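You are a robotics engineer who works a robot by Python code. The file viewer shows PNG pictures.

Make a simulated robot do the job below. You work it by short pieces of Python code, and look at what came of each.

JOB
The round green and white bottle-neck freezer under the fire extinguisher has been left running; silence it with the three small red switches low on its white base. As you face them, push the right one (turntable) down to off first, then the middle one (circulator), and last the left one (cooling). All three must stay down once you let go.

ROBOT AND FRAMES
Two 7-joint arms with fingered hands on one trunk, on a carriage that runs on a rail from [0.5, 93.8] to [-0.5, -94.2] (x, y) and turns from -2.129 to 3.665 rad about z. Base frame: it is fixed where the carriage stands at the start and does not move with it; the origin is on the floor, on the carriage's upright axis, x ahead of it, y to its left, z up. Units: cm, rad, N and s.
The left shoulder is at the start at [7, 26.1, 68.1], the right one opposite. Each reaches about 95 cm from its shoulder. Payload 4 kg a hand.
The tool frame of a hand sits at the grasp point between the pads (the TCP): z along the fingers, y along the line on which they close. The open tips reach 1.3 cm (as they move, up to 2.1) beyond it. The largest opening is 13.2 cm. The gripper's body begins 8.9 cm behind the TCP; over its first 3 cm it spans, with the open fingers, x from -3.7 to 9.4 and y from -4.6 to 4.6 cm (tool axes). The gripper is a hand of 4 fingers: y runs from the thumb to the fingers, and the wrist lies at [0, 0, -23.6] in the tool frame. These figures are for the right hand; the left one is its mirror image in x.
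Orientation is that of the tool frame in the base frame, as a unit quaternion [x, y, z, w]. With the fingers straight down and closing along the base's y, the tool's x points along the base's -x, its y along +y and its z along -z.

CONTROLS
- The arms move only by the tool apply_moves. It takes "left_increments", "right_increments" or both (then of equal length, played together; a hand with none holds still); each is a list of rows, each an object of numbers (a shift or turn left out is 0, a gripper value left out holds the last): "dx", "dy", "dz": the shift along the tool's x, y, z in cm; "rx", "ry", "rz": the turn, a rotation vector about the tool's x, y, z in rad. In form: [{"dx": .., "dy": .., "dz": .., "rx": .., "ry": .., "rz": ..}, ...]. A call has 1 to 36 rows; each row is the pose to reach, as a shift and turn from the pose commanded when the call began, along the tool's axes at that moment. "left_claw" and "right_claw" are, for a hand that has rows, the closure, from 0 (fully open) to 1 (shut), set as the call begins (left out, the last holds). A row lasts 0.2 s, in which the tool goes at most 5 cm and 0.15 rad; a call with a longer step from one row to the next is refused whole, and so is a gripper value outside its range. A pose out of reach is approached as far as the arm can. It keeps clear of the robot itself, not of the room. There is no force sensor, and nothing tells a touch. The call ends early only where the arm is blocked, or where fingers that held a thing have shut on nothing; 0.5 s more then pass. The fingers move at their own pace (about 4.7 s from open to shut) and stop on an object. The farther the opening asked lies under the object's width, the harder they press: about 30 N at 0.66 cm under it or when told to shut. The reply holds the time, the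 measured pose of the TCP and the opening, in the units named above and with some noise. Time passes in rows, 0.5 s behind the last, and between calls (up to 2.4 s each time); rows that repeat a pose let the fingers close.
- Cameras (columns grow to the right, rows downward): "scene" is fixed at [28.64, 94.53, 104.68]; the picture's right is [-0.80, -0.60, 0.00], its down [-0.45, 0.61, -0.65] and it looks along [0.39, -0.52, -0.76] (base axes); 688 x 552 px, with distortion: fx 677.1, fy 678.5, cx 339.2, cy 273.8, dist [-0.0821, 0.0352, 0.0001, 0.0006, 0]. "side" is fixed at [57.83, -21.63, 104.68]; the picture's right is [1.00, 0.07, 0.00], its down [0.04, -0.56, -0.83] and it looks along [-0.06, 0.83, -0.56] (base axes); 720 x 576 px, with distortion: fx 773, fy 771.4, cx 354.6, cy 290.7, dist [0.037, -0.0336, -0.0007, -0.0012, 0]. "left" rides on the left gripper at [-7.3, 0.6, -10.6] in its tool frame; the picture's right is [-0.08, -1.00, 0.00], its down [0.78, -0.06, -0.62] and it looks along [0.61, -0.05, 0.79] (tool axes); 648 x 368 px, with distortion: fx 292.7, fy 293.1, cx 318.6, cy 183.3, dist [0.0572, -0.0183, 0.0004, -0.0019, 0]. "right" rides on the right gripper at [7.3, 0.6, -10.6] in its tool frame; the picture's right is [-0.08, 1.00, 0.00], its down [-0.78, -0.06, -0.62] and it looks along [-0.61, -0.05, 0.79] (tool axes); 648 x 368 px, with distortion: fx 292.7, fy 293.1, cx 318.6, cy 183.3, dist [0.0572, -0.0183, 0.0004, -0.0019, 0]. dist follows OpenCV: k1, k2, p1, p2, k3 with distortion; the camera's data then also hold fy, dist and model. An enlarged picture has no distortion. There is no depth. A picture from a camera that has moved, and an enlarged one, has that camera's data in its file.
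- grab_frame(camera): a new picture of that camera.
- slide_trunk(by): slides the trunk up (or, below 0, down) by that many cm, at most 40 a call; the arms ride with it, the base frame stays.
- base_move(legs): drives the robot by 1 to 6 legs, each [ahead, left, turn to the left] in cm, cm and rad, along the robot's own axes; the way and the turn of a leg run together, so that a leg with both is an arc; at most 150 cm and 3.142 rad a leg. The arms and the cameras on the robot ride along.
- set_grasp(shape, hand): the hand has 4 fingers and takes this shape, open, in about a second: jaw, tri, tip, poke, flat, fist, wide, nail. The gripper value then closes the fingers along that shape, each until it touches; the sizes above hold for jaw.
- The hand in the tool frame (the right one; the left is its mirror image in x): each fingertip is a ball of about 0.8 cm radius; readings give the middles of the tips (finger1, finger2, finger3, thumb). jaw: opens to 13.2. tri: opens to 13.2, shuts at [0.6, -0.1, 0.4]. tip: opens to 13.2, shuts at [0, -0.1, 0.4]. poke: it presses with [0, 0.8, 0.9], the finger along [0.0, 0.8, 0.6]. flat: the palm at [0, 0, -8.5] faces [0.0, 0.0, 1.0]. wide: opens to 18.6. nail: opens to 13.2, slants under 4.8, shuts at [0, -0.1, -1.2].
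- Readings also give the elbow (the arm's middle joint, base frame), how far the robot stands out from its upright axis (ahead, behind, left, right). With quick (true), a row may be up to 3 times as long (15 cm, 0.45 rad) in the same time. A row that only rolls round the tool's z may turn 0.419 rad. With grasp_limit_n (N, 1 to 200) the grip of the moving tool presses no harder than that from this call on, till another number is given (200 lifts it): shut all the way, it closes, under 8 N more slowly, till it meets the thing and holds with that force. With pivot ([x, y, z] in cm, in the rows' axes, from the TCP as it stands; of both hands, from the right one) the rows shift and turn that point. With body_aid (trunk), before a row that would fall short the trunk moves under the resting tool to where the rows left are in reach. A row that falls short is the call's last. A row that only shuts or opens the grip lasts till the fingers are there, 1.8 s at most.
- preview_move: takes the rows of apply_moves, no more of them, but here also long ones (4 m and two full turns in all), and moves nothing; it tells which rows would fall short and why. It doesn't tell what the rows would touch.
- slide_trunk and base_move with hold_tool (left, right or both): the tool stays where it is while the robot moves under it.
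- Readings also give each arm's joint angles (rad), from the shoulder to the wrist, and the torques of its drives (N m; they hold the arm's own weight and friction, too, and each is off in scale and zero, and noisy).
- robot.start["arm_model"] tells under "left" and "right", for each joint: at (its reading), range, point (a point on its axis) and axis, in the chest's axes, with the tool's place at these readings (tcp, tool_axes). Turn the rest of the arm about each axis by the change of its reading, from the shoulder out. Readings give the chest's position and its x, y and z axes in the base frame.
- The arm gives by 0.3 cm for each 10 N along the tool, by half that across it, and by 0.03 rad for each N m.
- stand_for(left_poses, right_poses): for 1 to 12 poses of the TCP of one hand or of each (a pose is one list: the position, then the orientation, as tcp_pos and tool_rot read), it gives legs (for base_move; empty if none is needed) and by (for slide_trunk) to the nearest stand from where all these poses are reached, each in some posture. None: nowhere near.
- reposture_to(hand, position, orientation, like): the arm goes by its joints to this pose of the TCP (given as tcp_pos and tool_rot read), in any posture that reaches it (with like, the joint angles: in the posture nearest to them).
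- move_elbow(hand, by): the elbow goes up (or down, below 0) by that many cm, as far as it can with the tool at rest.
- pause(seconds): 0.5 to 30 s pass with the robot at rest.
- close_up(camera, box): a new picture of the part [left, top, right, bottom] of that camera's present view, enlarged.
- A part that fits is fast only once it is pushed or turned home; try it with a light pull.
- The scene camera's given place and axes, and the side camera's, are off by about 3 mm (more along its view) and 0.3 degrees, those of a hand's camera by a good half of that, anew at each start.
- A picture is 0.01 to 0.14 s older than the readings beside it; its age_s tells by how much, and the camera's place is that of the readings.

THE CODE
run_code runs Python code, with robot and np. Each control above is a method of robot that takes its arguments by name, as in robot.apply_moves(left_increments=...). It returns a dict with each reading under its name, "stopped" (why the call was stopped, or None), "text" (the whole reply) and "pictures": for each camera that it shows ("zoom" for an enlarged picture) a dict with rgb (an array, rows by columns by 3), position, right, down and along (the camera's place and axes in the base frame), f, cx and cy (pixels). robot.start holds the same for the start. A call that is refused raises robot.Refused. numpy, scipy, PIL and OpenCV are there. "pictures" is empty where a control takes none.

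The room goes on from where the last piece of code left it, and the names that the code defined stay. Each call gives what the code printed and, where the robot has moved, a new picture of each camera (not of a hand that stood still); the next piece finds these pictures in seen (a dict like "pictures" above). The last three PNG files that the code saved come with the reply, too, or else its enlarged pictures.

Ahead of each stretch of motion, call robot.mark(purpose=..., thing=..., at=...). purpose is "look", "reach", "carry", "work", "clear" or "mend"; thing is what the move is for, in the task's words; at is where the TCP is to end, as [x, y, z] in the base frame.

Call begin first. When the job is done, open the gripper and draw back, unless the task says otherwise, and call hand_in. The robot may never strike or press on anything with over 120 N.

Request:
begin()

```text
The code runs in /workdir/runs/start0.
t: 0.0
left_tcp_pos: [33.97, 41.66, 47.0]
left_tool_rot: [0.0, 1.0, 0.0, 0.0]
left_grip_width: 13.17
left_shape: jaw
left_fingertips: [[-2.38, 7.36, 0.55], [0.07, 7.37, 0.53], [2.32, 7.48, 0.52], [0.0, -7.66, 0.34]]
left_joint angles: [0.286, 1.709, -0.293, 2.215, -1.466, 1.489, -0.97]
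left_joint torques: [7.8, 14.61, 7.36, -0.39, 0.99, -0.21, 0.03]
left_elbow: [8.72, 63.2, 73.0]
right_tcp_pos: [60.07, 8.89, 44.99]
right_tool_rot: [0.0, 1.0, -0.001, 0.0]
right_grip_width: 13.2
right_shape: jaw
right_fingertips: [[2.3, 7.46, 0.42], [0.0, 7.36, 0.5], [-2.32, 7.37, 0.53], [-0.06, -7.52, 0.41]]
right_joint angles: [1.443, -0.049, -1.384, 1.335, 1.4, -1.726, -0.211]
right_joint torques: [22.19, -0.99, 8.54, 0.64, -1.19, 0.16, -0.11]
right_elbow: [43.83, -21.12, 64.09]
trunk travel left (down, up): [-15.8, 78.2]
robot x, y, heading: [0.24, 0.29, 0.0]
stands out: [64.3, 21.8, 114.8, 115.3]
chest position: [-0.08, -0.03, 67.99]
chest axes: [[1.0, 0.0, 0.0], [0.0, 1.0, 0.0], [0.0, 0.0, 1.0]]
at 0 s; pictures: scene, right, left, side
```

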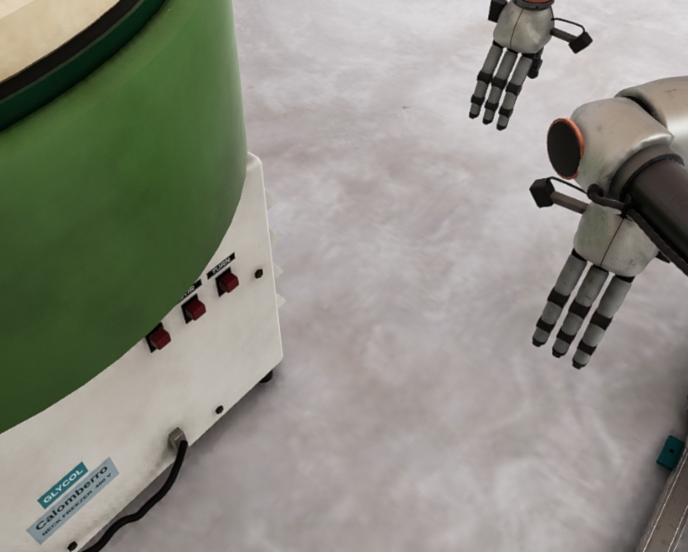

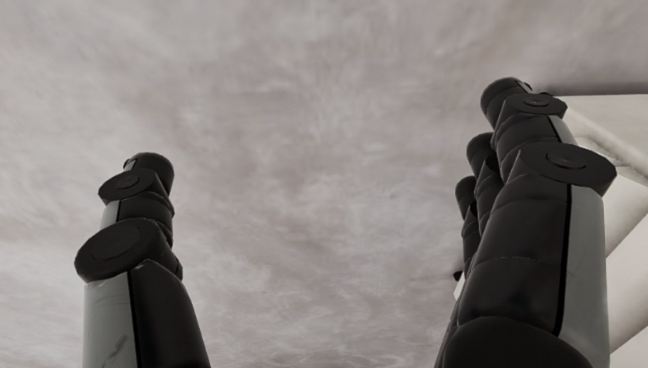

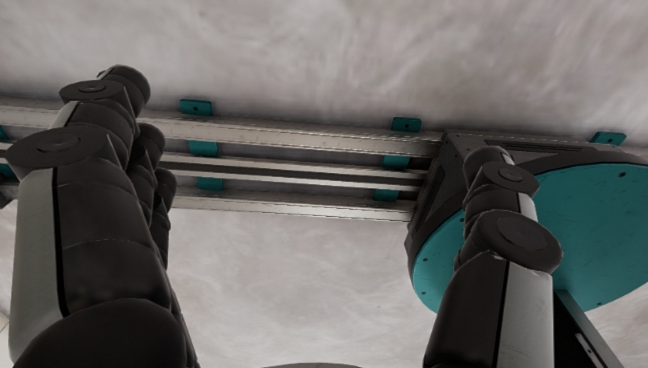

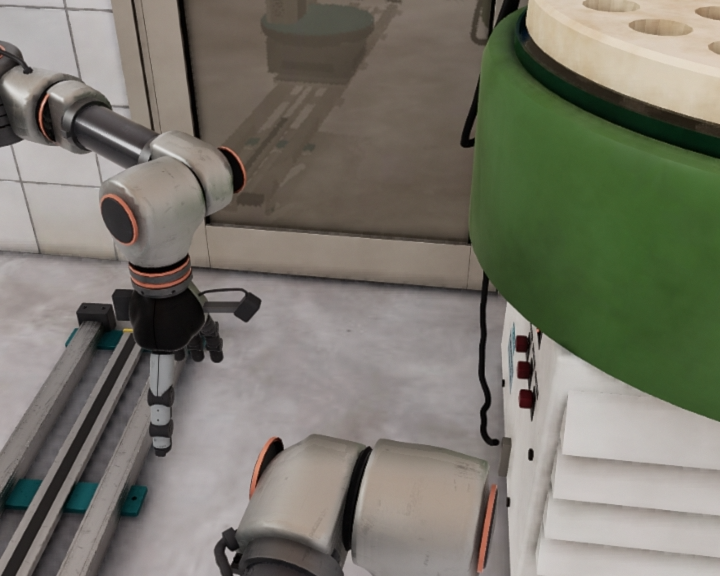

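```python
from PIL import Image
import json
print(robot.start.keys())
print(robot.start['arm_model'])
for k,v in robot.start['pictures'].items():
    print(k,{a:b for a,b in v.items() if a!='rgb'})
z1=robot.close_up(camera='scene',box=[130,240,270,370])['pictures']['zoom']
z2=robot.close_up(camera='side',box=[470,310,590,430])['pictures']['zoom']
for z in (z1,z2):
    print({a:b for a,b in z.items() if a!='rgb'}, z['rgb'].shape)
Image.fromarray(z1['rgb']).save('z1.png');Image.fromarray(z2['rgb']).save('z2.png')
```

```text
dict_keys(['stopped', 'text', 't', 'left_tcp_pos', 'left_tool_rot', 'left_grip_width', 'left_shape', 'left_fingertips', 'left_joint angles', 'left_joint torques', 'left_elbow', 'right_tcp_pos', 'right_tool_rot', 'right_grip_width', 'right_shape', 'right_fingertips', 'right_joint angles', 'right_joint torques', 'right_elbow', 'trunk travel left (down, up)', 'robot x, y, heading', 'stands out', 'chest position', 'chest axes', 'pictures', 'arm_model'])
{'left': {'at': [0.28658, 1.70955, -0.29252, 2.21552, -1.46625, 1.48842, -0.96988], 'range': [[-1.15192, 2.96706], [-0.40143, 2.56563], [-2.56563, 2.56563], [0.03491, 2.51327], [-2.86234, 2.86234], [-2.00713, 2.00713], [-3.00197, 3.00197]], 'point': [[7.0, 18.79, 0.0], [7.0, 26.1, 0.0], [6.56, 37.17, 1.48], [8.67, 63.13, 4.93], [19.15, 59.73, 4.39], [33.96, 41.73, 2.54], [33.96, 41.73, -2.96]], 'axis': [[0.0, -1.0, 0.0], [0.9592, 0.0, 0.2827], [0.0391, -0.9904, -0.1327], [-0.0085, 0.1324, -0.9912], [-0.8221, 0.5634, 0.0823], [0.5653, 0.8249, 0.0], [0.0, 0.0, 1.0]], 'slides': [False, False, False, False, False, False, False], 'tcp': [33.96, 41.73, -21.1], 'tool_axes': [[-1.0, 0.0, 0.0], [0.0, 1.0, 0.0], [0.0, 0.0, -1.0]]}, 'right': {'at': [1.44374, -0.04974, -1.38474, 1.335, 1.40045, -1.72648, -0.21136], 'range':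 [[-1.15192, 2.96706], [-0.40143, 2.56563], [-2.56563, 2.56563], [0.03491, 2.51327], [-2.86234, 2.86234], [-2.00713, 2.00713], [-3.00197, 3.00197]], 'point': [[7.0, -18.79, 0.0], [7.0, -26.1, 0.0], [18.07, -25.55, -1.41], [43.83, -21.18, -4.12], [49.06, -11.53, -3.01], [60.04, 8.82, 0.47], [60.05, 8.82, -5.03]], 'axis': [[0.0, -1.0, 0.0], [-0.1267, 0.0, -0.9919], [0.9907, 0.0497, -0.1266], [0.1336, -0.1847, 0.9737], [0.2071, 0.966, 0.1548], [0.9778, -0.2096, 0.0002], [0.0002, -0.0003, -1.0]], 'slides': [False, False, False, False, False, False, False], 'tcp': [60.05, 8.81, -23.16], 'tool_axes': [[-1.0, -0.0002, -0.0002], [-0.0002, 1.0, -0.0003], [0.0002, -0.0003, -1.0]]}}
scene {'position': array([ 28.64,  94.53, 104.68]), 'right': array([-0.8019, -0.5975,  0.    ]), 'down': array([-0.453,  0.608, -0.652]), 'along': array([ 0.3895, -0.5228, -0.7582]), 'f': 677.1, 'cx': 339.2, 'cy': 273.8, 'fy': 678.5, 'dist': array([-0.0821,  0.0352,  0.0001,  0.0006,  0.    ]), 'model': 'radial', 'age_s': 0.05}
right {'position': array([52.73,  9.43, 55.61]), 'right': array([7.70e-02, 9.97e-01, 4.00e-04]), 'down': array([ 0.7849, -0.0608,  0.6167]), 'along': array([ 0.6149, -0.0471, -0.7872]), 'f': 292.7, 'cx': 318.6, 'cy': 183.3, 'fy': 293.1, 'dist': array([ 0.0572, -0.0183,  0.0004, -0.0019,  0.    ]), 'model': 'radial', 'age_s': 0.029}
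left {'position': array([41.23, 42.39, 57.62]), 'right': array([ 7.680e-02, -9.971e-01, -4.000e-04]), 'down': array([-0.785 , -0.0606,  0.6165]), 'along': array([-0.6148, -0.0469, -0.7874]), 'f': 292.7, 'cx': 318.6, 'cy': 183.3, 'fy': 293.1, 'dist': array([ 0.0572, -0.0183,  0.0004, -0.0019,  0.    ]), 'model': 'radial', 'age_s': 0.037}
side {'position': array([ 57.83, -21.63, 104.68]), 'right': array([0.9973, 0.0735, 0.    ]), 'down': array([ 0.0412, -0.5589, -0.8282]), 'along': array([-0.0609,  0.826 , -0.5604]), 'f': 773.0, 'cx': 354.6, 'cy': 290.7, 'fy': 771.4, 'dist': array([ 0.037 , -0.0336, -0.0007, -0.0012,  0.    ]), 'model': 'radial', 'age_s': 0.03}
{'position': array([ 28.64,  94.53, 104.68]), 'right': array([-0.8019, -0.5975,  0.    ]), 'down': array([-0.453,  0.608, -0.652]), 'along': array([ 0.3895, -0.5228, -0.7582]), 'f': 2833.3, 'cx': 930.8, 'cy': 142.3, 'age_s': 0.047} (548, 688, 3)
{'position': array([ 57.83, -21.63, 104.68]), 'right': array([0.9973, 0.0735, 0.    ]), 'down': array([ 0.0412, -0.5589, -0.8282]), 'along': array([-0.0609,  0.826 , -0.5604]), 'f': 3725.4, 'cx': -483.8, 'cy': -93.3, 'age_s': 0.035} (579, 720, 3)
at 2 s; pictures: z1.png, z2.png
```

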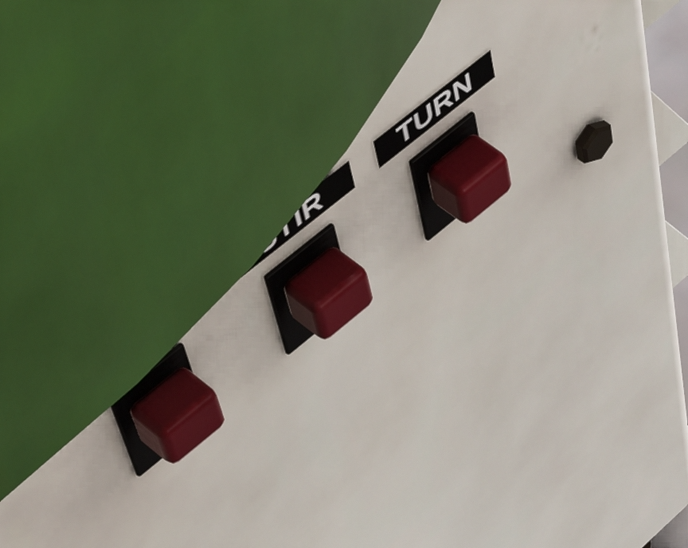

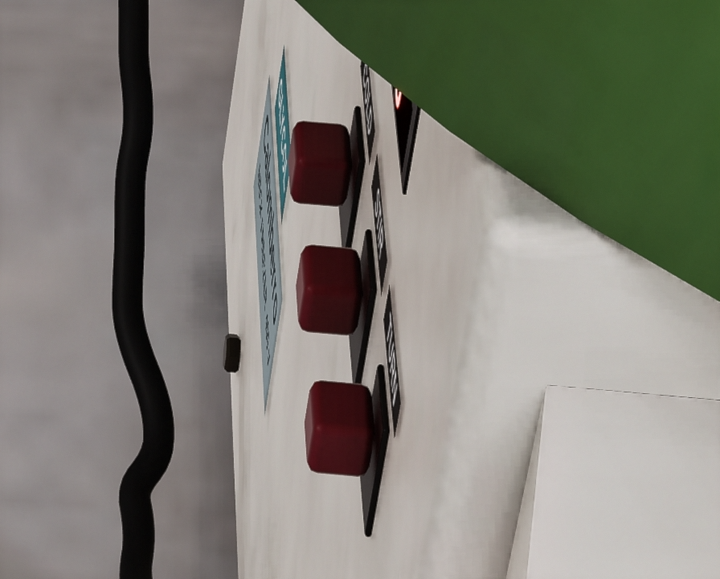

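```python
import cv2
def ray(c,u,v):
    if 'dist' in c:
        K=np.array([[c['f'],0,c['cx']],[0,c.get('fy',c['f']),c['cy']],[0,0,1]])
        x,y=cv2.undistortPoints(np.array([[[u,v]]],float),K,np.array(c['dist']))[0,0]
    else:
        x=(u-c['cx'])/c['f'];y=(v-c['cy'])/c['f']
    d=c['along']+x*c['right']+y*c['down']
    return np.array(c['position'],float),d/np.linalg.norm(d)
def proj(c,P):
    P=np.atleast_2d(np.array(P,float))-c['position']
    X=np.stack([P@c['right'],P@c['down'],P@c['along']],1)
    K=np.array([[c['f'],0,c['cx']],[0,c.get('fy',c['f']),c['cy']],[0,0,1]])
    return cv2.projectPoints(X,np.zeros(3),np.zeros(3),K,np.array(c.get('dist',np.zeros(5)),float))[0][:,0]
def tri(*obs):
    A=np.zeros((3,3));b=np.zeros(3);rs=[]
    for c,u,v in obs:
        o,d=ray(c,u,v);M=np.eye(3)-np.outer(d,d);A+=M;b+=M@o;rs.append((o,M))
    p=np.linalg.solve(A,b)
    return p.round(2),[round(float(np.linalg.norm(M@(p-o))),2) for o,M in rs]
for n,a,b in [('TURN',(470,178),(339,428)),('STIR',(329,292),(329,289)),('COOL',(178,416),(321,163)),('bolt',(594,141),(0,0))][:3]:
    print(n,tri((z1,*a),(z2,*b)))
S=robot.start['pictures']
print('bolt',tri((S['scene'],259,273),(S['side'],531,454)))
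print('bolt low',tri((S['scene'],219.5,409.5),(S['side'],508.5,502)))
z3=robot.close_up(camera='scene',box=[170,240,270,330])['pictures']['zoom']
z4=robot.close_up(camera='side',box=[480,340,570,430])['pictures']['zoom']
for z in (z3,z4):
    print({a:b for a,b in z.items() if a!='rgb'}, z['rgb'].shape)
def g(im,gm=0.6): return (255*(im/255.)**gm).astype(np.uint8)
Image.fromarray(g(z3['rgb'])).resize((1376,1096),Image.LANCZOS).save('z1.png');Image.fromarray(g(z4['rgb'])).resize((1440,1158),Image.LANCZOS).save('z2.png')
```

```text
TURN (array([74.91, 56.76, 35.41]), [0.17, 0.17])
STIR (array([75.27, 62.74, 35.4 ]), [0.17, 0.17])
COOL (array([75.65, 68.74, 35.33]), [0.15, 0.15])
bolt (array([75.42, 50.72, 31.36]), [0.15, 0.15])
bolt low (array([76.18, 62.66,  8.4 ]), [0.18, 0.18])
{'position': array([ 28.64,  94.53, 104.68]), 'right': array([-0.8019, -0.5975,  0.    ]), 'down': array([-0.453,  0.608, -0.652]), 'along': array([ 0.3895, -0.5228, -0.7582]), 'f': 4105.4, 'cx': 1069.9, 'cy': 205.7, 'age_s': 0.028} (548, 688, 3)
{'position': array([ 57.83, -21.63, 104.68]), 'right': array([0.9973, 0.0735, 0.    ]), 'down': array([ 0.0412, -0.5589, -0.8282]), 'along': array([-0.0609,  0.826 , -0.5604]), 'f': 4966.2, 'cx': -733.3, 'cy': -317.0, 'age_s': 0.019} (579, 720, 3)
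at 5 s; pictures: z1.png, z2.png
```

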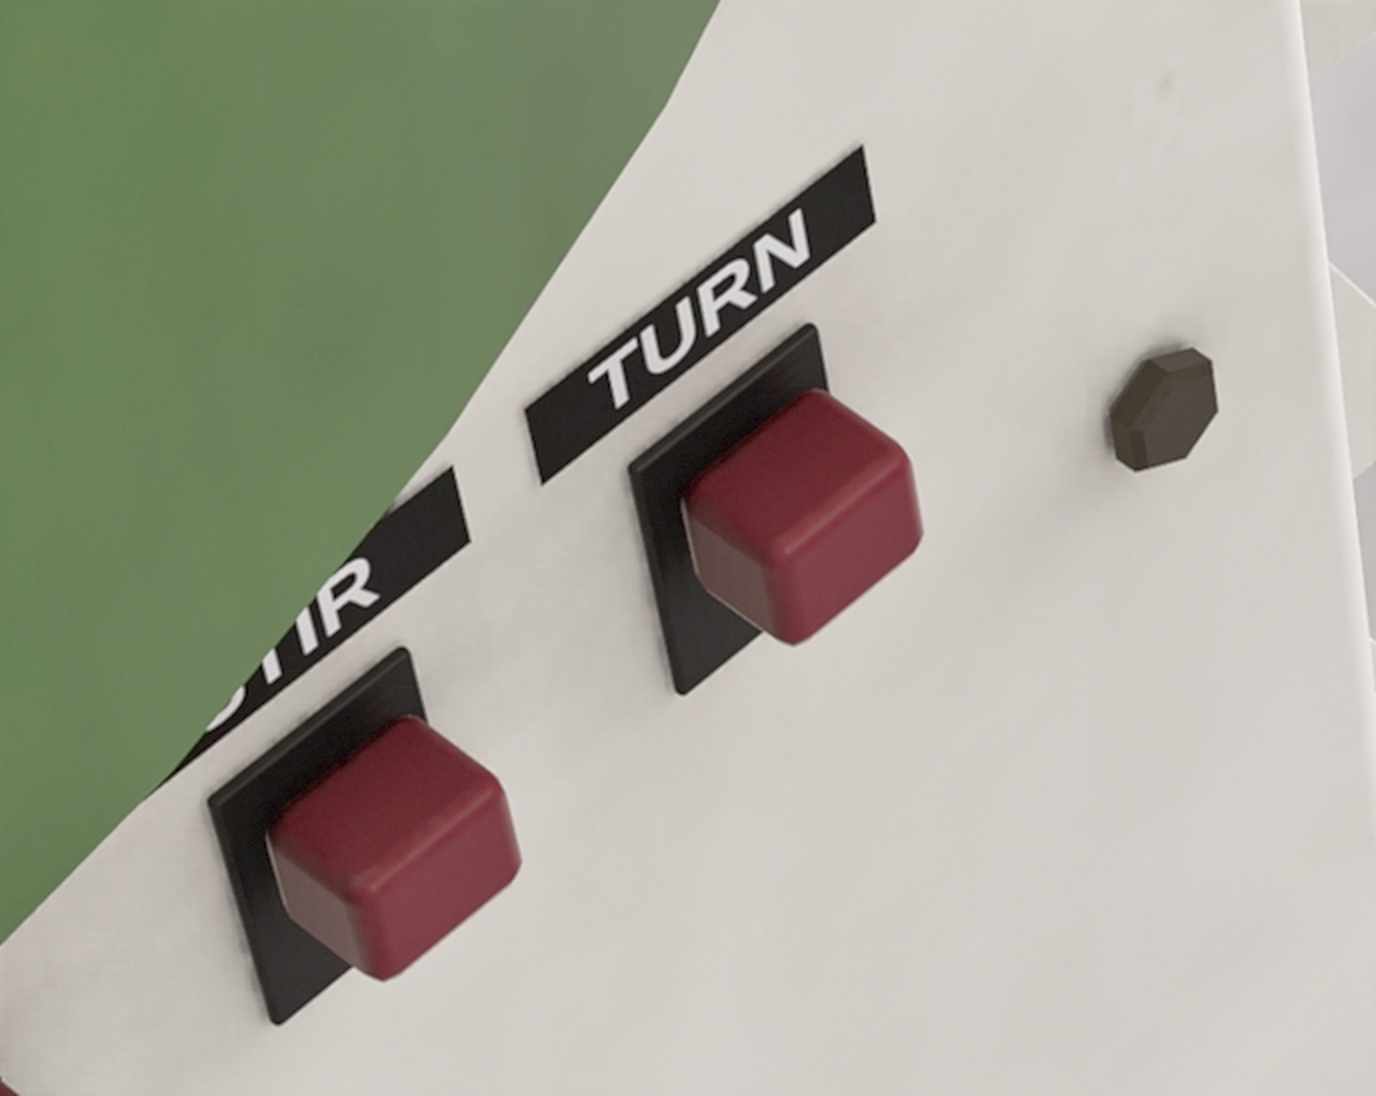

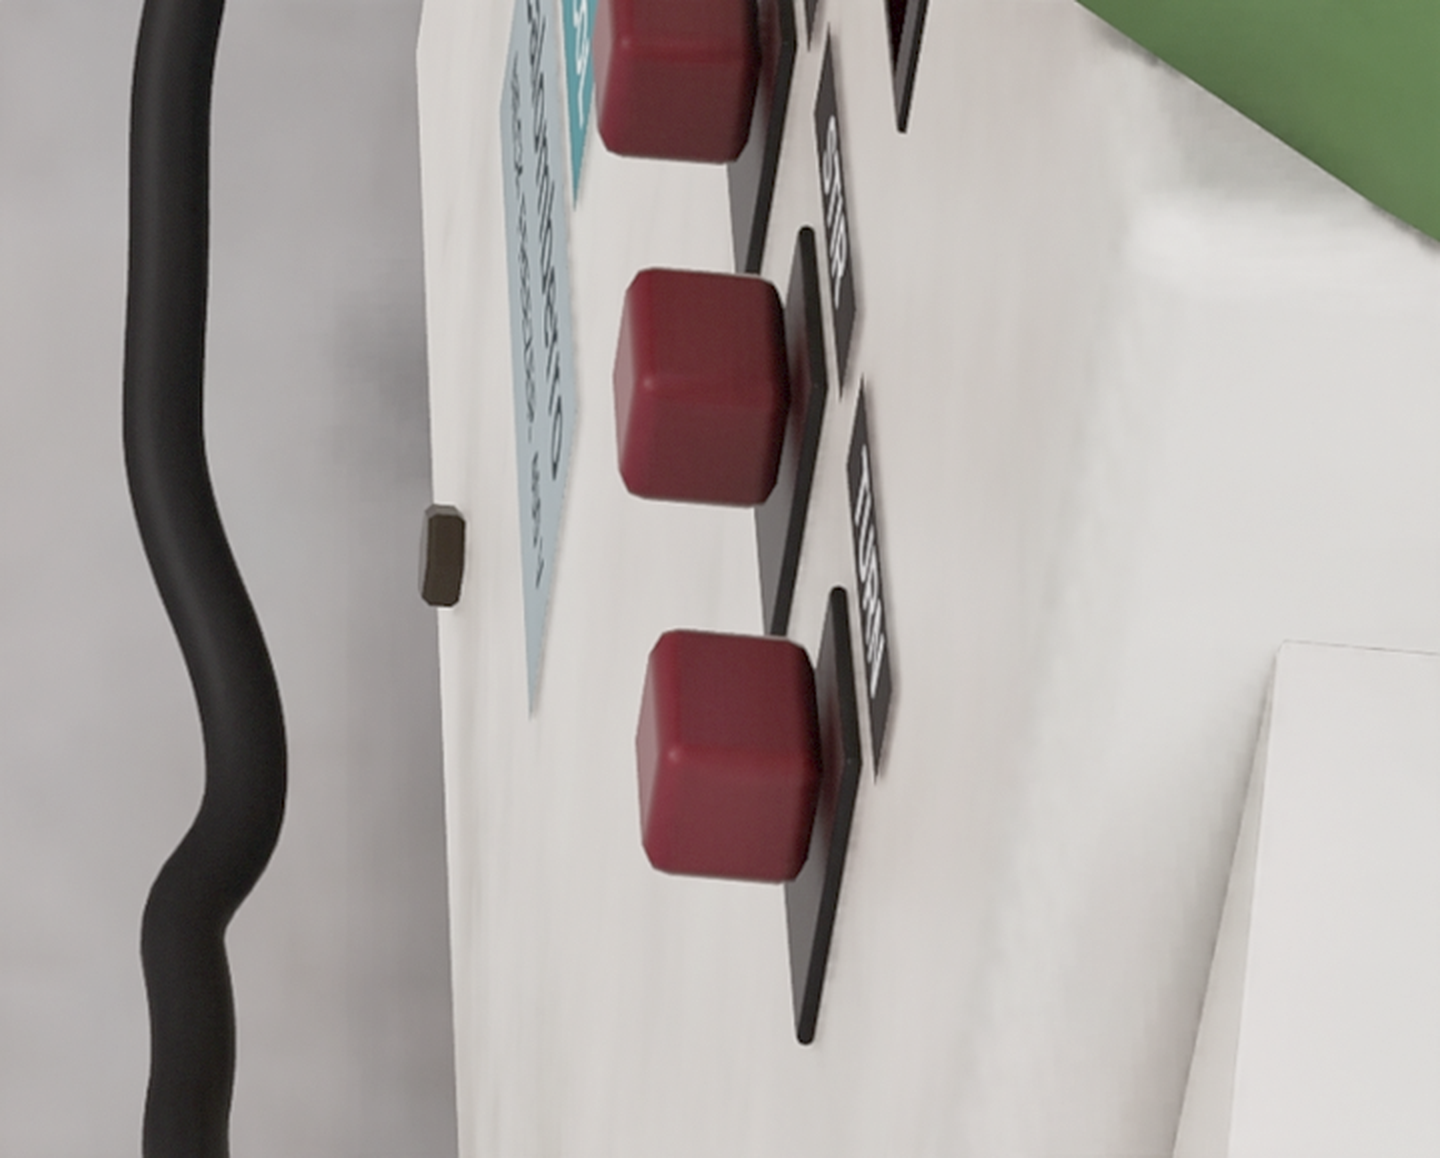

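```python
def T(n,a,b): 
    r=tri((z3,a[0]/2,a[1]/2),(z4,b[0]/2,b[1]/2));print(n,r);return r[0]
T('plate TL',(633,467),(838,590));T('plate TR',(812,326),(851,762))
T('lab TL',(526,410),(862,378));T('lab TR',(863,146),(893,700));T('lab BR',(876,221),(876,782));T('lab BL',(542,485),(846,465))
T('pad TFL',(787,552),(668,637));T('pad TFR',(903,457),(674,752));T('pad BFR',(918,540),(655,866));T('pad BFL',(793,638),(638,745));T('pad TBR',(815,394),(812,765));T('pad TBL',(690,492),(803,642))
T('S plate TL',(211,802),(806,230));T('S plate TR',(404,650),(819,385))
T('S pad TFL',(368,886),(645,272));T('S pad TFR',(498,782),(648,383))
def onplane(c,u,v,p0,n):
    o,d=ray(c,u,v);return (o+d*((np.array(p0)-o)@n)/(d@n)).round(2)
nrm=np.array([1,-0.0617,0]);nrm/=np.linalg.norm(nrm)
p0=tri((z3,812/2,326/2),(z4,851/2,762/2))[0]
print('BL',onplane(z3,341,346,p0,nrm))
for uv in [(283,358),(259,160),(248,152),(178,437),(72,546)]:
    print(uv,onplane(S['scene'],*uv,p0+nrm*.1,nrm))
Image.fromarray(g(S['scene']['rgb'],.8)).resize((1376,1104),Image.LANCZOS).save('z1.png');Image.fromarray(g(S['side']['rgb'],.8)).resize((1440,1152),Image.LANCZOS).save('z2.png')
```

```text
plate TL (array([76.04, 58.04, 36.63]), [0.18, 0.18])
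plate TR (array([75.86, 55.38, 36.64]), [0.18, 0.18])
lab TL (array([76.17, 59.16, 38.54]), [0.18, 0.18])
lab TR (array([75.89, 54.2 , 38.52]), [0.18, 0.18])
lab BR (array([75.86, 54.24, 37.38]), [0.16, 0.16])
lab BL (array([76.16, 59.19, 37.34]), [0.17, 0.17])
pad TFL (array([74.27, 57.67, 36.16]), [0.12, 0.12])
pad TFR (array([74.16, 55.91, 36.15]), [0.13, 0.13])
pad BFR (array([74.17, 55.86, 34.65]), [0.17, 0.17])
pad BFL (array([74.24, 57.73, 34.67]), [0.23, 0.23])
pad TBR (array([75.55, 55.81, 36.15]), [0.14, 0.14])
pad TBL (array([75.66, 57.68, 36.18]), [0.14, 0.14])
S plate TL (array([76.41, 64.03, 36.59]), [0.19, 0.19])
S plate TR (array([76.23, 61.36, 36.62]), [0.18, 0.18])
S pad TFL (array([74.65, 63.65, 36.17]), [0.14, 0.14])
S pad TFR (array([74.52, 61.82, 36.14]), [0.16, 0.16])
BL [76.03 58.19 33.05]
(283, 358) [75.5  47.95  6.33]
(259, 160) [75.52 48.24 50.5 ]
(248, 152) [75.62 49.83 52.76]
(178, 437) [76.92 70.86 11.  ]
(72, 546) [78.19 91.59  8.32]
at 5 s; pictures: z1.png, z2.png
```

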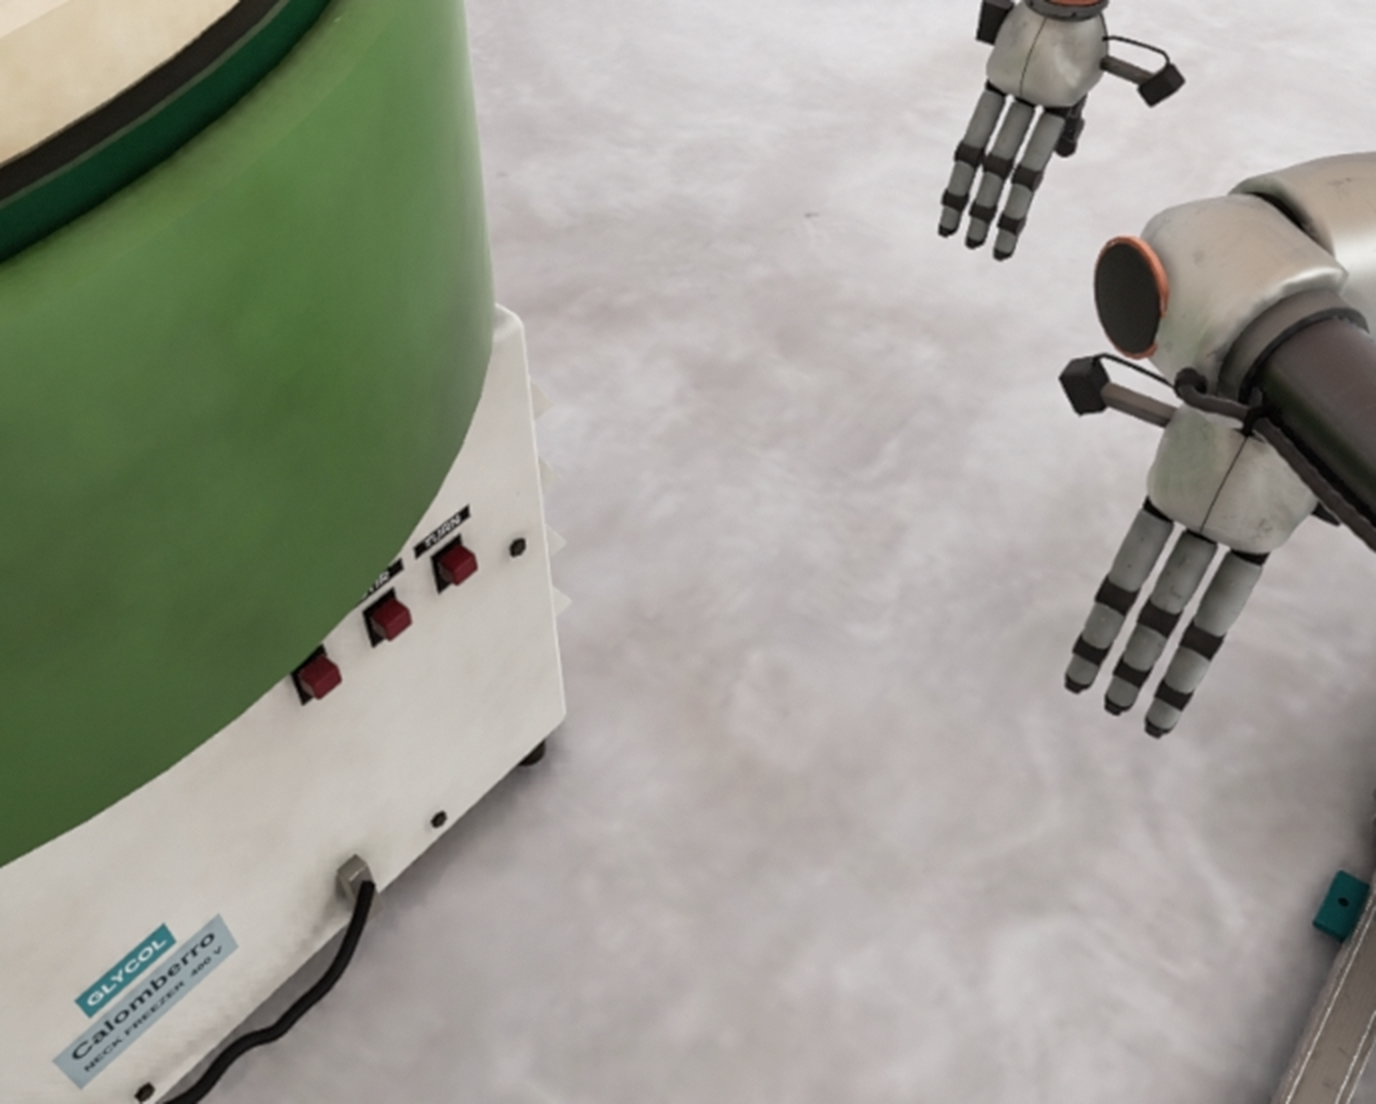

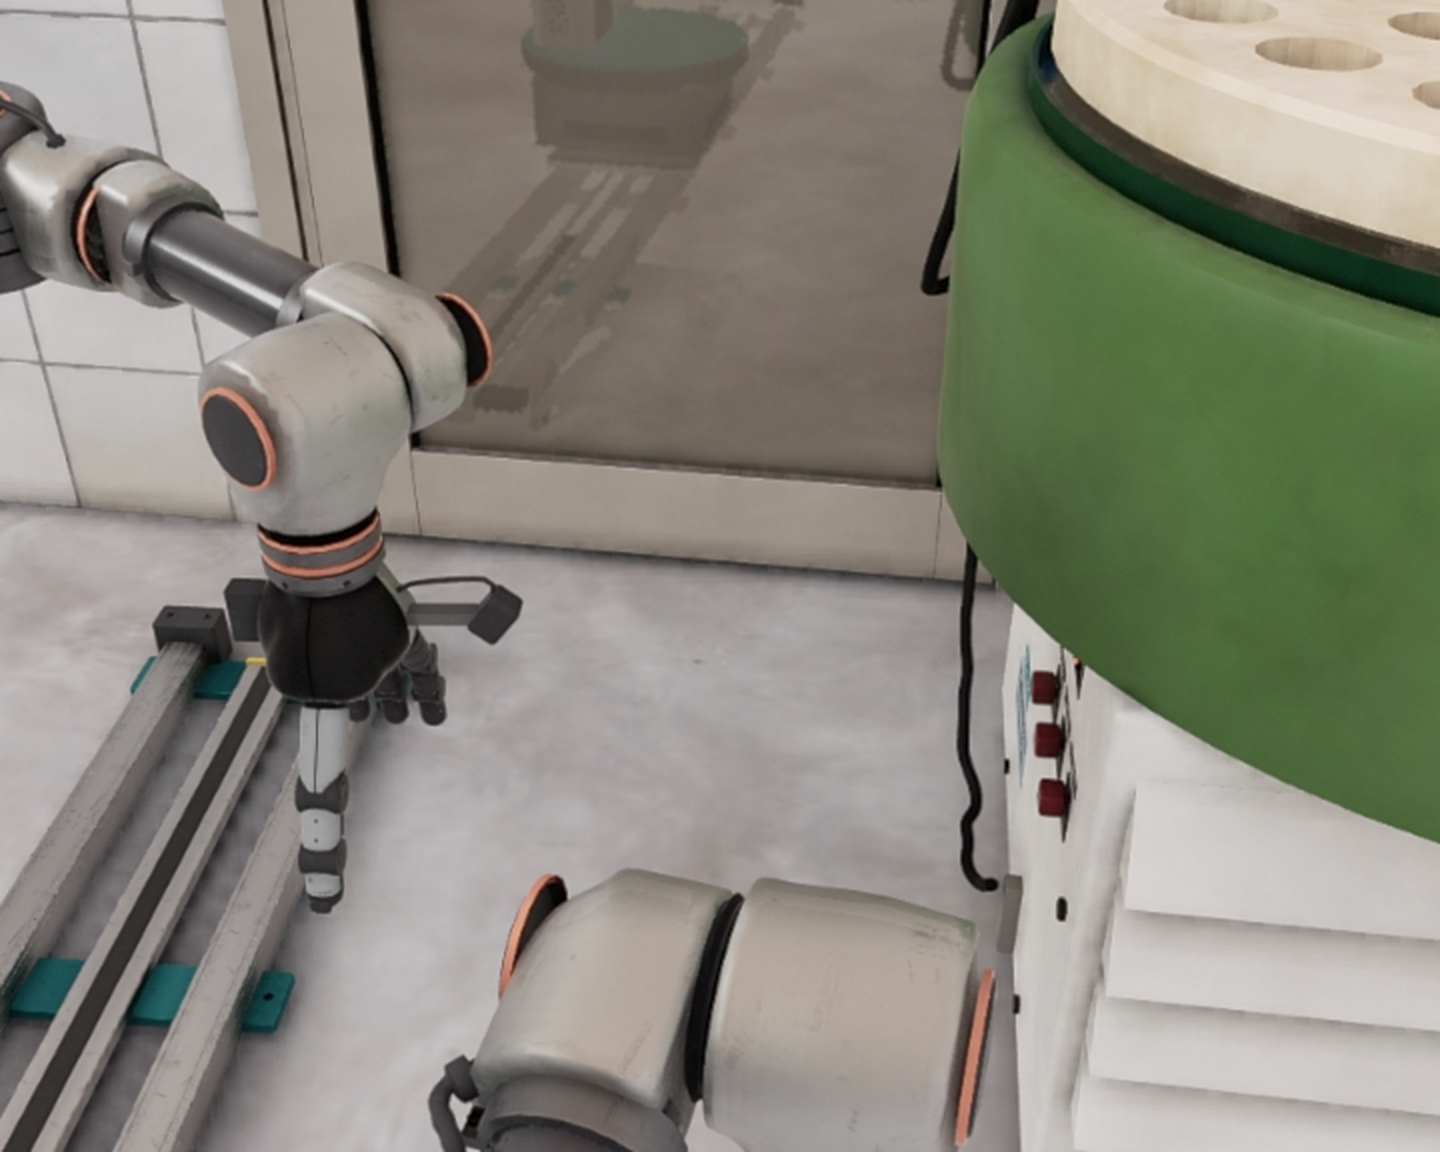

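```python
from scipy.optimize import least_squares
# drum's lower rim
pts=[('scene',u/2,v/2) for u,v in [(0,866),(150,785),(290,672),(400,560),(470,430)]]+[('side',u/2,v/2) for u,v in [(945,500),(970,548),(1020,606),(1120,690),(1270,775),(1439,842)]]
def res(p):
    r=[]
    for c,u,v in pts:
        q=onplane(S[c],u,v,[0,0,p[2]],np.array([0,0,1.])) if False else None
        o,d=ray(S[c],u,v);q=o+d*(p[2]-o[2])/d[2]
        r.append(np.hypot(q[0]-p[0],q[1]-p[1])-p[3])
    return r
f=least_squares(res,[105,75,53,35]);print(f.x,np.round(f.fun,2))
robot.mark(purpose='reach',thing='right red switch (turntable)',at=[74.5,56.8,38.5])
r=robot.set_grasp(shape='poke',hand='left');print(r['text'])
a=robot.close_up(camera='scene',box=[500,150,688,400])['pictures']['zoom']
b=robot.close_up(camera='side',box=[80,260,290,480])['pictures']['zoom']
Image.fromarray(g(a['rgb'],.7)).save('z1.png');Image.fromarray(g(b['rgb'],.7)).save('z2.png')
```

```text
[108.41538598  75.32038149  50.03591192  41.30712942] [-0.05  0.08 -0.22  0.06 -0.21  0.21  0.13 -0.07  0.02  0.04  0.01]
t: 6.3
left_tcp_pos: [33.97, 41.66, 47.0]
left_tool_rot: [0.0, 1.0, 0.0, 0.0]
left_grip_width: 0.0
left_shape: poke
left_fingertips: [[-2.34, 0.92, -2.99], [0.02, 1.34, -2.94], [2.27, 0.86, -3.09], [0.06, 0.31, 0.21]]
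left_joint angles: [0.286, 1.71, -0.291, 2.215, -1.466, 1.489, -0.97]
left_joint torques: [7.73, 14.27, 7.04, -0.33, 0.91, -0.22, 0.0]
left_elbow: [8.72, 63.2, 73.0]
right_tcp_pos: [60.07, 8.89, 44.99]
right_tool_rot: [0.0, 1.0, -0.001, 0.0]
right_grip_width: 13.2
right_shape: jaw
right_fingertips: [[2.3, 7.46, 0.42], [0.0, 7.36, 0.5], [-2.32, 7.37, 0.53], [-0.06, -7.52, 0.41]]
right_joint angles: [1.443, -0.049, -1.384, 1.335, 1.4, -1.726, -0.211]
right_joint torques: [22.76, -0.22, 9.08, 0.81, -1.08, -0.01, 0.02]
right_elbow: [43.83, -21.12, 64.09]
trunk travel left (down, up): [-15.8, 78.2]
robot x, y, heading: [0.24, 0.29, 0.0]
stands out: [64.3, 21.8, 114.8, 115.3]
chest position: [-0.08, -0.03, 67.99]
chest axes: [[1.0, 0.0, 0.0], [0.0, 1.0, 0.0], [0.0, 0.0, 1.0]]
at 7 s; pictures: scene, left, side, z1.png, z2.png
```

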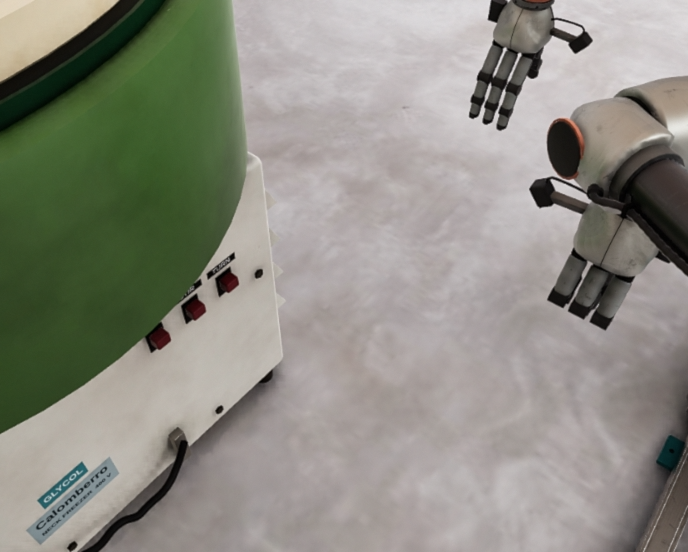

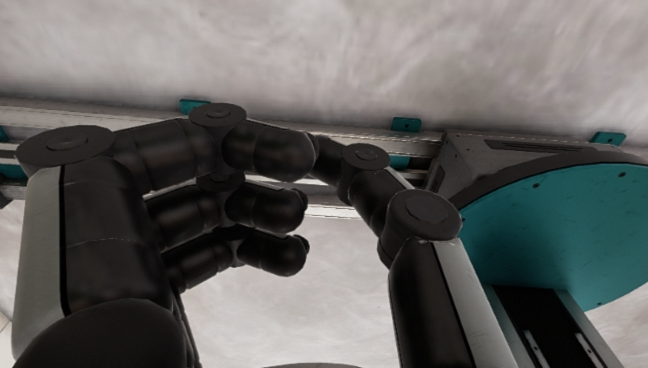

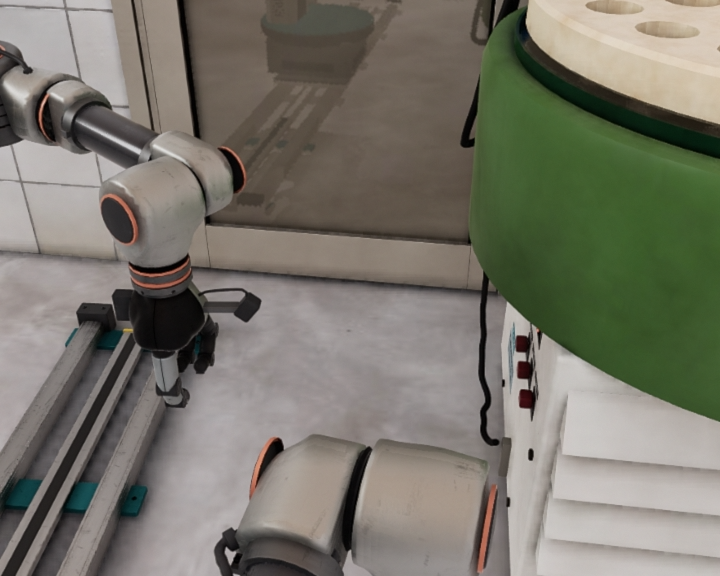

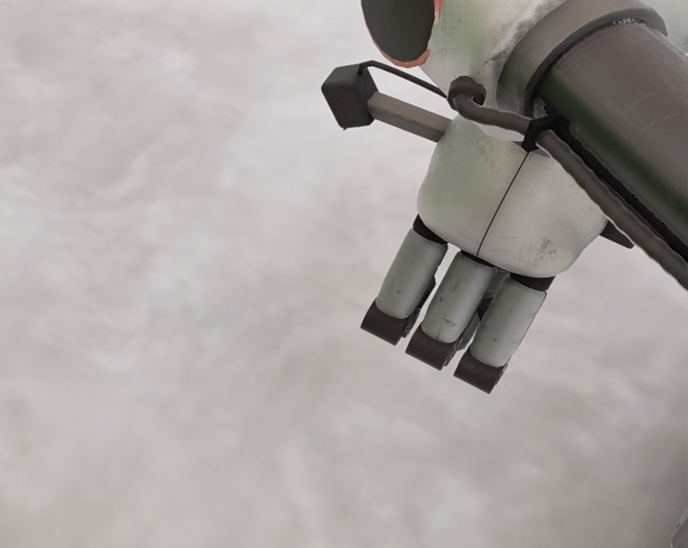

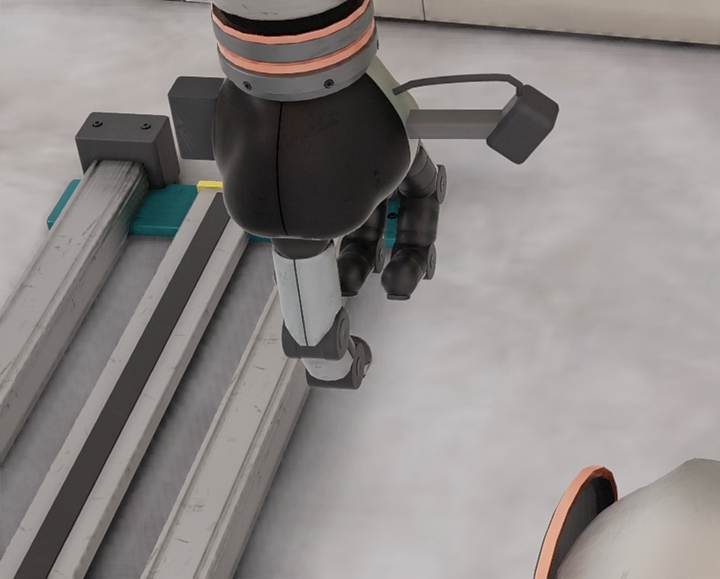

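```python
from scipy.spatial.transform import Rotation as R, Slerp
L=seen['left']
Rc=R.from_quat(r['left_tool_rot']);pc=np.array(r['left_tcp_pos'])
def tool_pt(c,u,v,x):
    n=Rc.apply([1,0,0]);q=onplane(c,u,v,pc+n*x,n);return Rc.inv().apply(q-pc).round(2)
for n,u,v,x in [('f j1',65,145,-3.3),('f j2',218,113,-3.2),('t j1',425,210,-1.0),('t j2',366,155,-.9),('f tip',285,155,-2.3)]:
    print(n,tool_pt(L,u,v,x))
print(proj(L,pc+Rc.apply([0,.3,.3])))
zz=robot.close_up(camera='left',box=[180,80,480,280])['pictures']['zoom']
Image.fromarray(g(zz['rgb'],.5)).resize((1296,736),Image.LANCZOS).save('z1.png')
tng=np.array([-nrm[1],nrm[0],0]);up=np.array([0,0,1.])
def ori(pitch,yaw=0):
    h=R.from_rotvec([0,0,yaw]).apply(nrm)
    z=h*np.cos(pitch)-up*np.sin(pitch);y=-h*np.sin(pitch)-up*np.cos(pitch)
    return R.from_matrix(np.stack([np.cross(y,z),y,z],1))
def rows(poses,p0,R0):
    out=[]
    for p,Q in poses:
        d=R0.inv().apply(np.array(p)-p0);w=(R0.inv()*Q).as_rotvec()
        out.append(dict(zip(['dx','dy','dz','rx','ry','rz'],map(float,[*d,*w]))))
    return out
def line(p0,R0,p1,R1,n):
    s=Slerp([0,1],R.concatenate([R0,R1]));ts=np.arange(1,n+1)/n
    ts=0.5*ts+0.5*(0.5-0.5*np.cos(np.pi*ts))
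    return [(p0+(np.array(p1)-p0)*t,s(min(t,1))) for t in ts]
for pitch,yaw in [(.35,0),(.35,.2),(.45,.1)]:
    Q=ori(pitch,yaw)
    P=line(pc,Rc,[70.5,57,39],Q,20)+[([74.5,56.8,38.5],Q),([74.5,56.8,35.5],Q),([75.2,68.8,38.5],Q),([75.2,68.8,35.5],Q)]
    print(pitch,yaw,(Rc.inv()*Q).magnitude(),robot.preview_move(left_increments=rows(P,pc,Rc))['text'])
    print(robot.stand_for(left_poses=[[*map(float,p),*map(float,q.as_quat())] for p,q in P[-4:]])['text'])
```

```text
f j1 [-3.3   6.16 -4.71]
f j2 [-3.2   3.47 -2.28]
t j1 [-1.   -3.2  -3.66]
t j2 [-0.9  -1.71 -0.39]
f tip [-2.3   1.39 -2.96]
[[315.81113159 160.72952674]]
0.35 0 1.8621001174820073 every row is in reach
left fingertips at the last pose, as now bent (base frame): [[71.9, 71.4, 35.6], [71.7, 69.1, 35.6], [71.6, 66.8, 35.6], [75.6, 68.8, 35.4]]
legs: [[0.08, 14.46, 0.0]]
by: -10.0
0.35 0.2 2.0055298074400185 every row is in reach
left fingertips at the last pose, as now bent (base frame): [[71.4, 70.7, 35.6], [71.7, 68.4, 35.6], [72.1, 66.1, 35.6], [75.6, 68.9, 35.4]]
legs: [[0.08, 15.21, 0.0]]
by: 0.0
0.45 0.1 1.8860378602776005 every row is in reach
left fingertips at the last pose, as now bent (base frame): [[71.7, 71.0, 35.9], [71.7, 68.7, 35.9], [71.8, 66.4, 35.9], [75.5, 68.9, 35.3]]
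legs: [[0.08, 15.21, 0.0]]
by: 0.0
at 10 s; pictures: scene, side, z1.png
```

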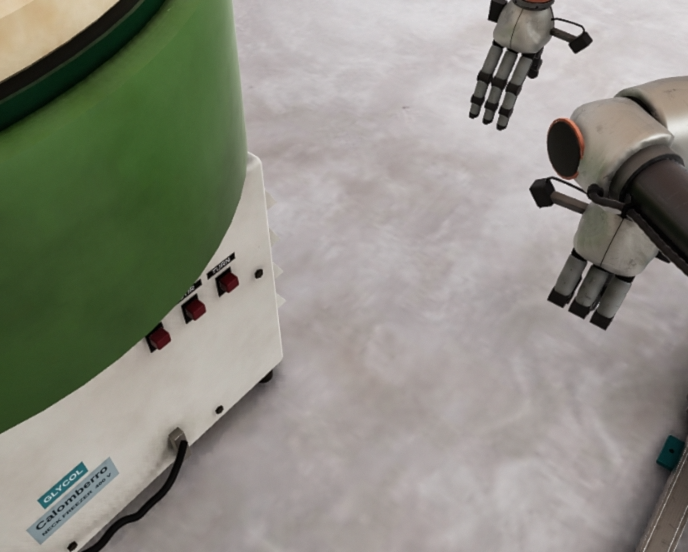

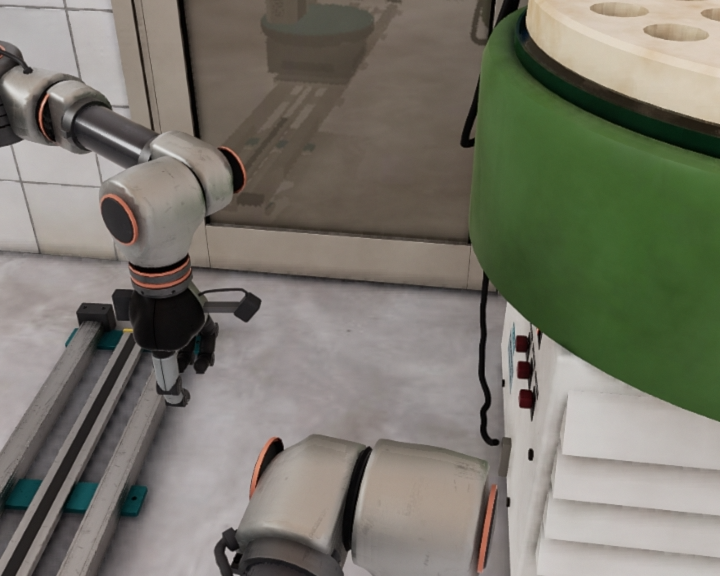

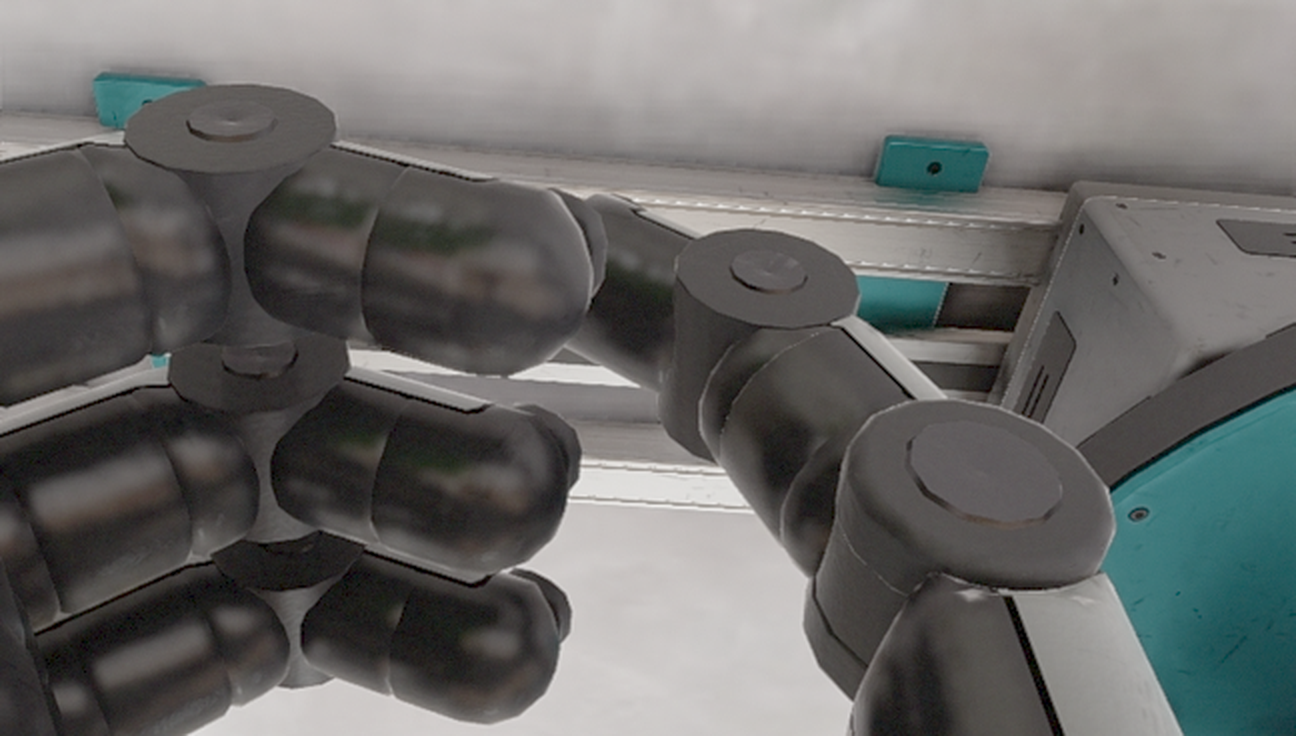

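```python
Q=ori(.35,.1)
plateR=np.array([75.95,56.75,0.])
def at(i,h,z,base=None):
    b=plateR if base is None else base
    p=b+tng*6.0*i-nrm*h;p=p.copy();p[2]=z;return p
body=[([0,0,-23.6],7.5),([0,0,-13],5),([-7.8,.6,-10.6],2.3),([0,-3.6,-8],1.3),([0,-3.3,-3.7],1.2),([5,0,-12],2.5)]
def clear(p,q):
    m=99
    for b,rad in body:
        w=p+q.apply(b);dr=np.hypot(w[0]-108.4,w[1]-75.3)-41.3;dz=50-w[2]
        m=min(m,(np.hypot(dr,dz) if dr>0 and dz>0 else max(dr,dz))-rad)
    return round(m,1)
p1=at(0,3.2,39.0)
P=line(pc,Rc,p1,Q,20)
print([clear(*x) for x in P],[clear(at(i,1.4,39),Q) for i in range(3)])
rest=[(at(i,h,z),Q) for i in range(3) for h,z in [(1.4,38.8),(1.4,35.8),(1.4,38.8)]]
pv=robot.preview_move(left_increments=rows(P+rest,pc,Rc));print(pv['text'])
if 'every row is in reach' in pv['text'] and min(clear(*x) for x in P+rest)>2:
    robot.mark(purpose='reach',thing='right red switch (turntable)',at=[float(x) for x in p1])
    r=robot.apply_moves(left_increments=rows(P,pc,Rc));print(r['text'])
    cmd=p1.copy()
    a=robot.close_up(camera='scene',box=[170,220,310,330])['pictures']['zoom']
    b=robot.close_up(camera='side',box=[460,320,580,430])['pictures']['zoom']
    c=robot.close_up(camera='left',box=[160,20,480,200])['pictures']['zoom']
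    def sv(z,n,gm=.6):
        im=z['rgb'];Image.fromarray(g(im,gm)).resize((im.shape[1]*2,im.shape[0]*2),Image.LANCZOS).save(n)
    sv(a,'z1.png');sv(b,'z2.png');sv(c,'z3.png')
```

```text
[np.float64(29.6), np.float64(28.3), np.float64(26.8), np.float64(25.2), np.float64(23.5), np.float64(21.8), np.float64(20.0), np.float64(18.3), np.float64(16.7), np.float64(15.2), np.float64(13.7), np.float64(12.3), np.float64(11.0), np.float64(9.8), np.float64(8.6), np.float64(7.2), np.float64(6.2), np.float64(5.7), np.float64(5.5), np.float64(5.4)] [np.float64(4.4), np.float64(3.6), np.float64(3.0)]
every row is in reach
left fingertips at the last pose, as now bent (base frame): [[71.7, 71.0, 38.9], [71.8, 68.7, 38.9], [71.9, 66.4, 38.9], [75.7, 68.9, 38.7]]
t: 17.1
left_tcp_pos: [72.71, 56.94, 39.07]
left_tool_rot: [0.589, -0.568, 0.4, -0.413]
left_grip_width: 0.0
left_shape: poke
left_fingertips: [[-2.26, 1.07, -3.32], [-0.04, 1.06, -3.35], [2.3, 1.08, -3.29], [-0.01, 0.04, 0.4]]
left_joint angles: [0.513, 1.117, -0.614, 1.265, -1.958, 0.183, 0.028]
left_joint torques: [15.28, 14.51, 9.0, 3.7, 0.91, -1.05, 0.04]
left_elbow: [18.18, 58.71, 53.75]
right_tcp_pos: [60.06, 8.9, 45.0]
right_tool_rot: [0.0, 1.0, -0.001, 0.0]
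right_grip_width: 13.2
right_shape: jaw
right_fingertips: [[2.3, 7.46, 0.42], [0.0, 7.36, 0.5], [-2.32, 7.37, 0.53], [-0.06, -7.52, 0.41]]
right_joint angles: [1.443, -0.051, -1.384, 1.335, 1.4, -1.726, -0.211]
right_joint torques: [22.54, -0.8, 9.03, 0.37, -1.17, 0.06, -0.1]
right_elbow: [43.83, -21.12, 64.09]
left joints allow a turn about the tool's z of: [4.189, -4.538]
trunk travel left (down, up): [-15.8, 78.2]
robot x, y, heading: [0.24, 0.29, 0.0]
stands out: [74.4, 21.8, 114.8, 115.3]
chest position: [-0.08, -0.03, 68.0]
chest axes: [[1.0, 0.0001, 0.0001], [-0.0001, 1.0, 0.0], [-0.0001, 0.0, 1.0]]
at 18 s; pictures: scene, left, side, z1.png, z2.png, z3.png
```

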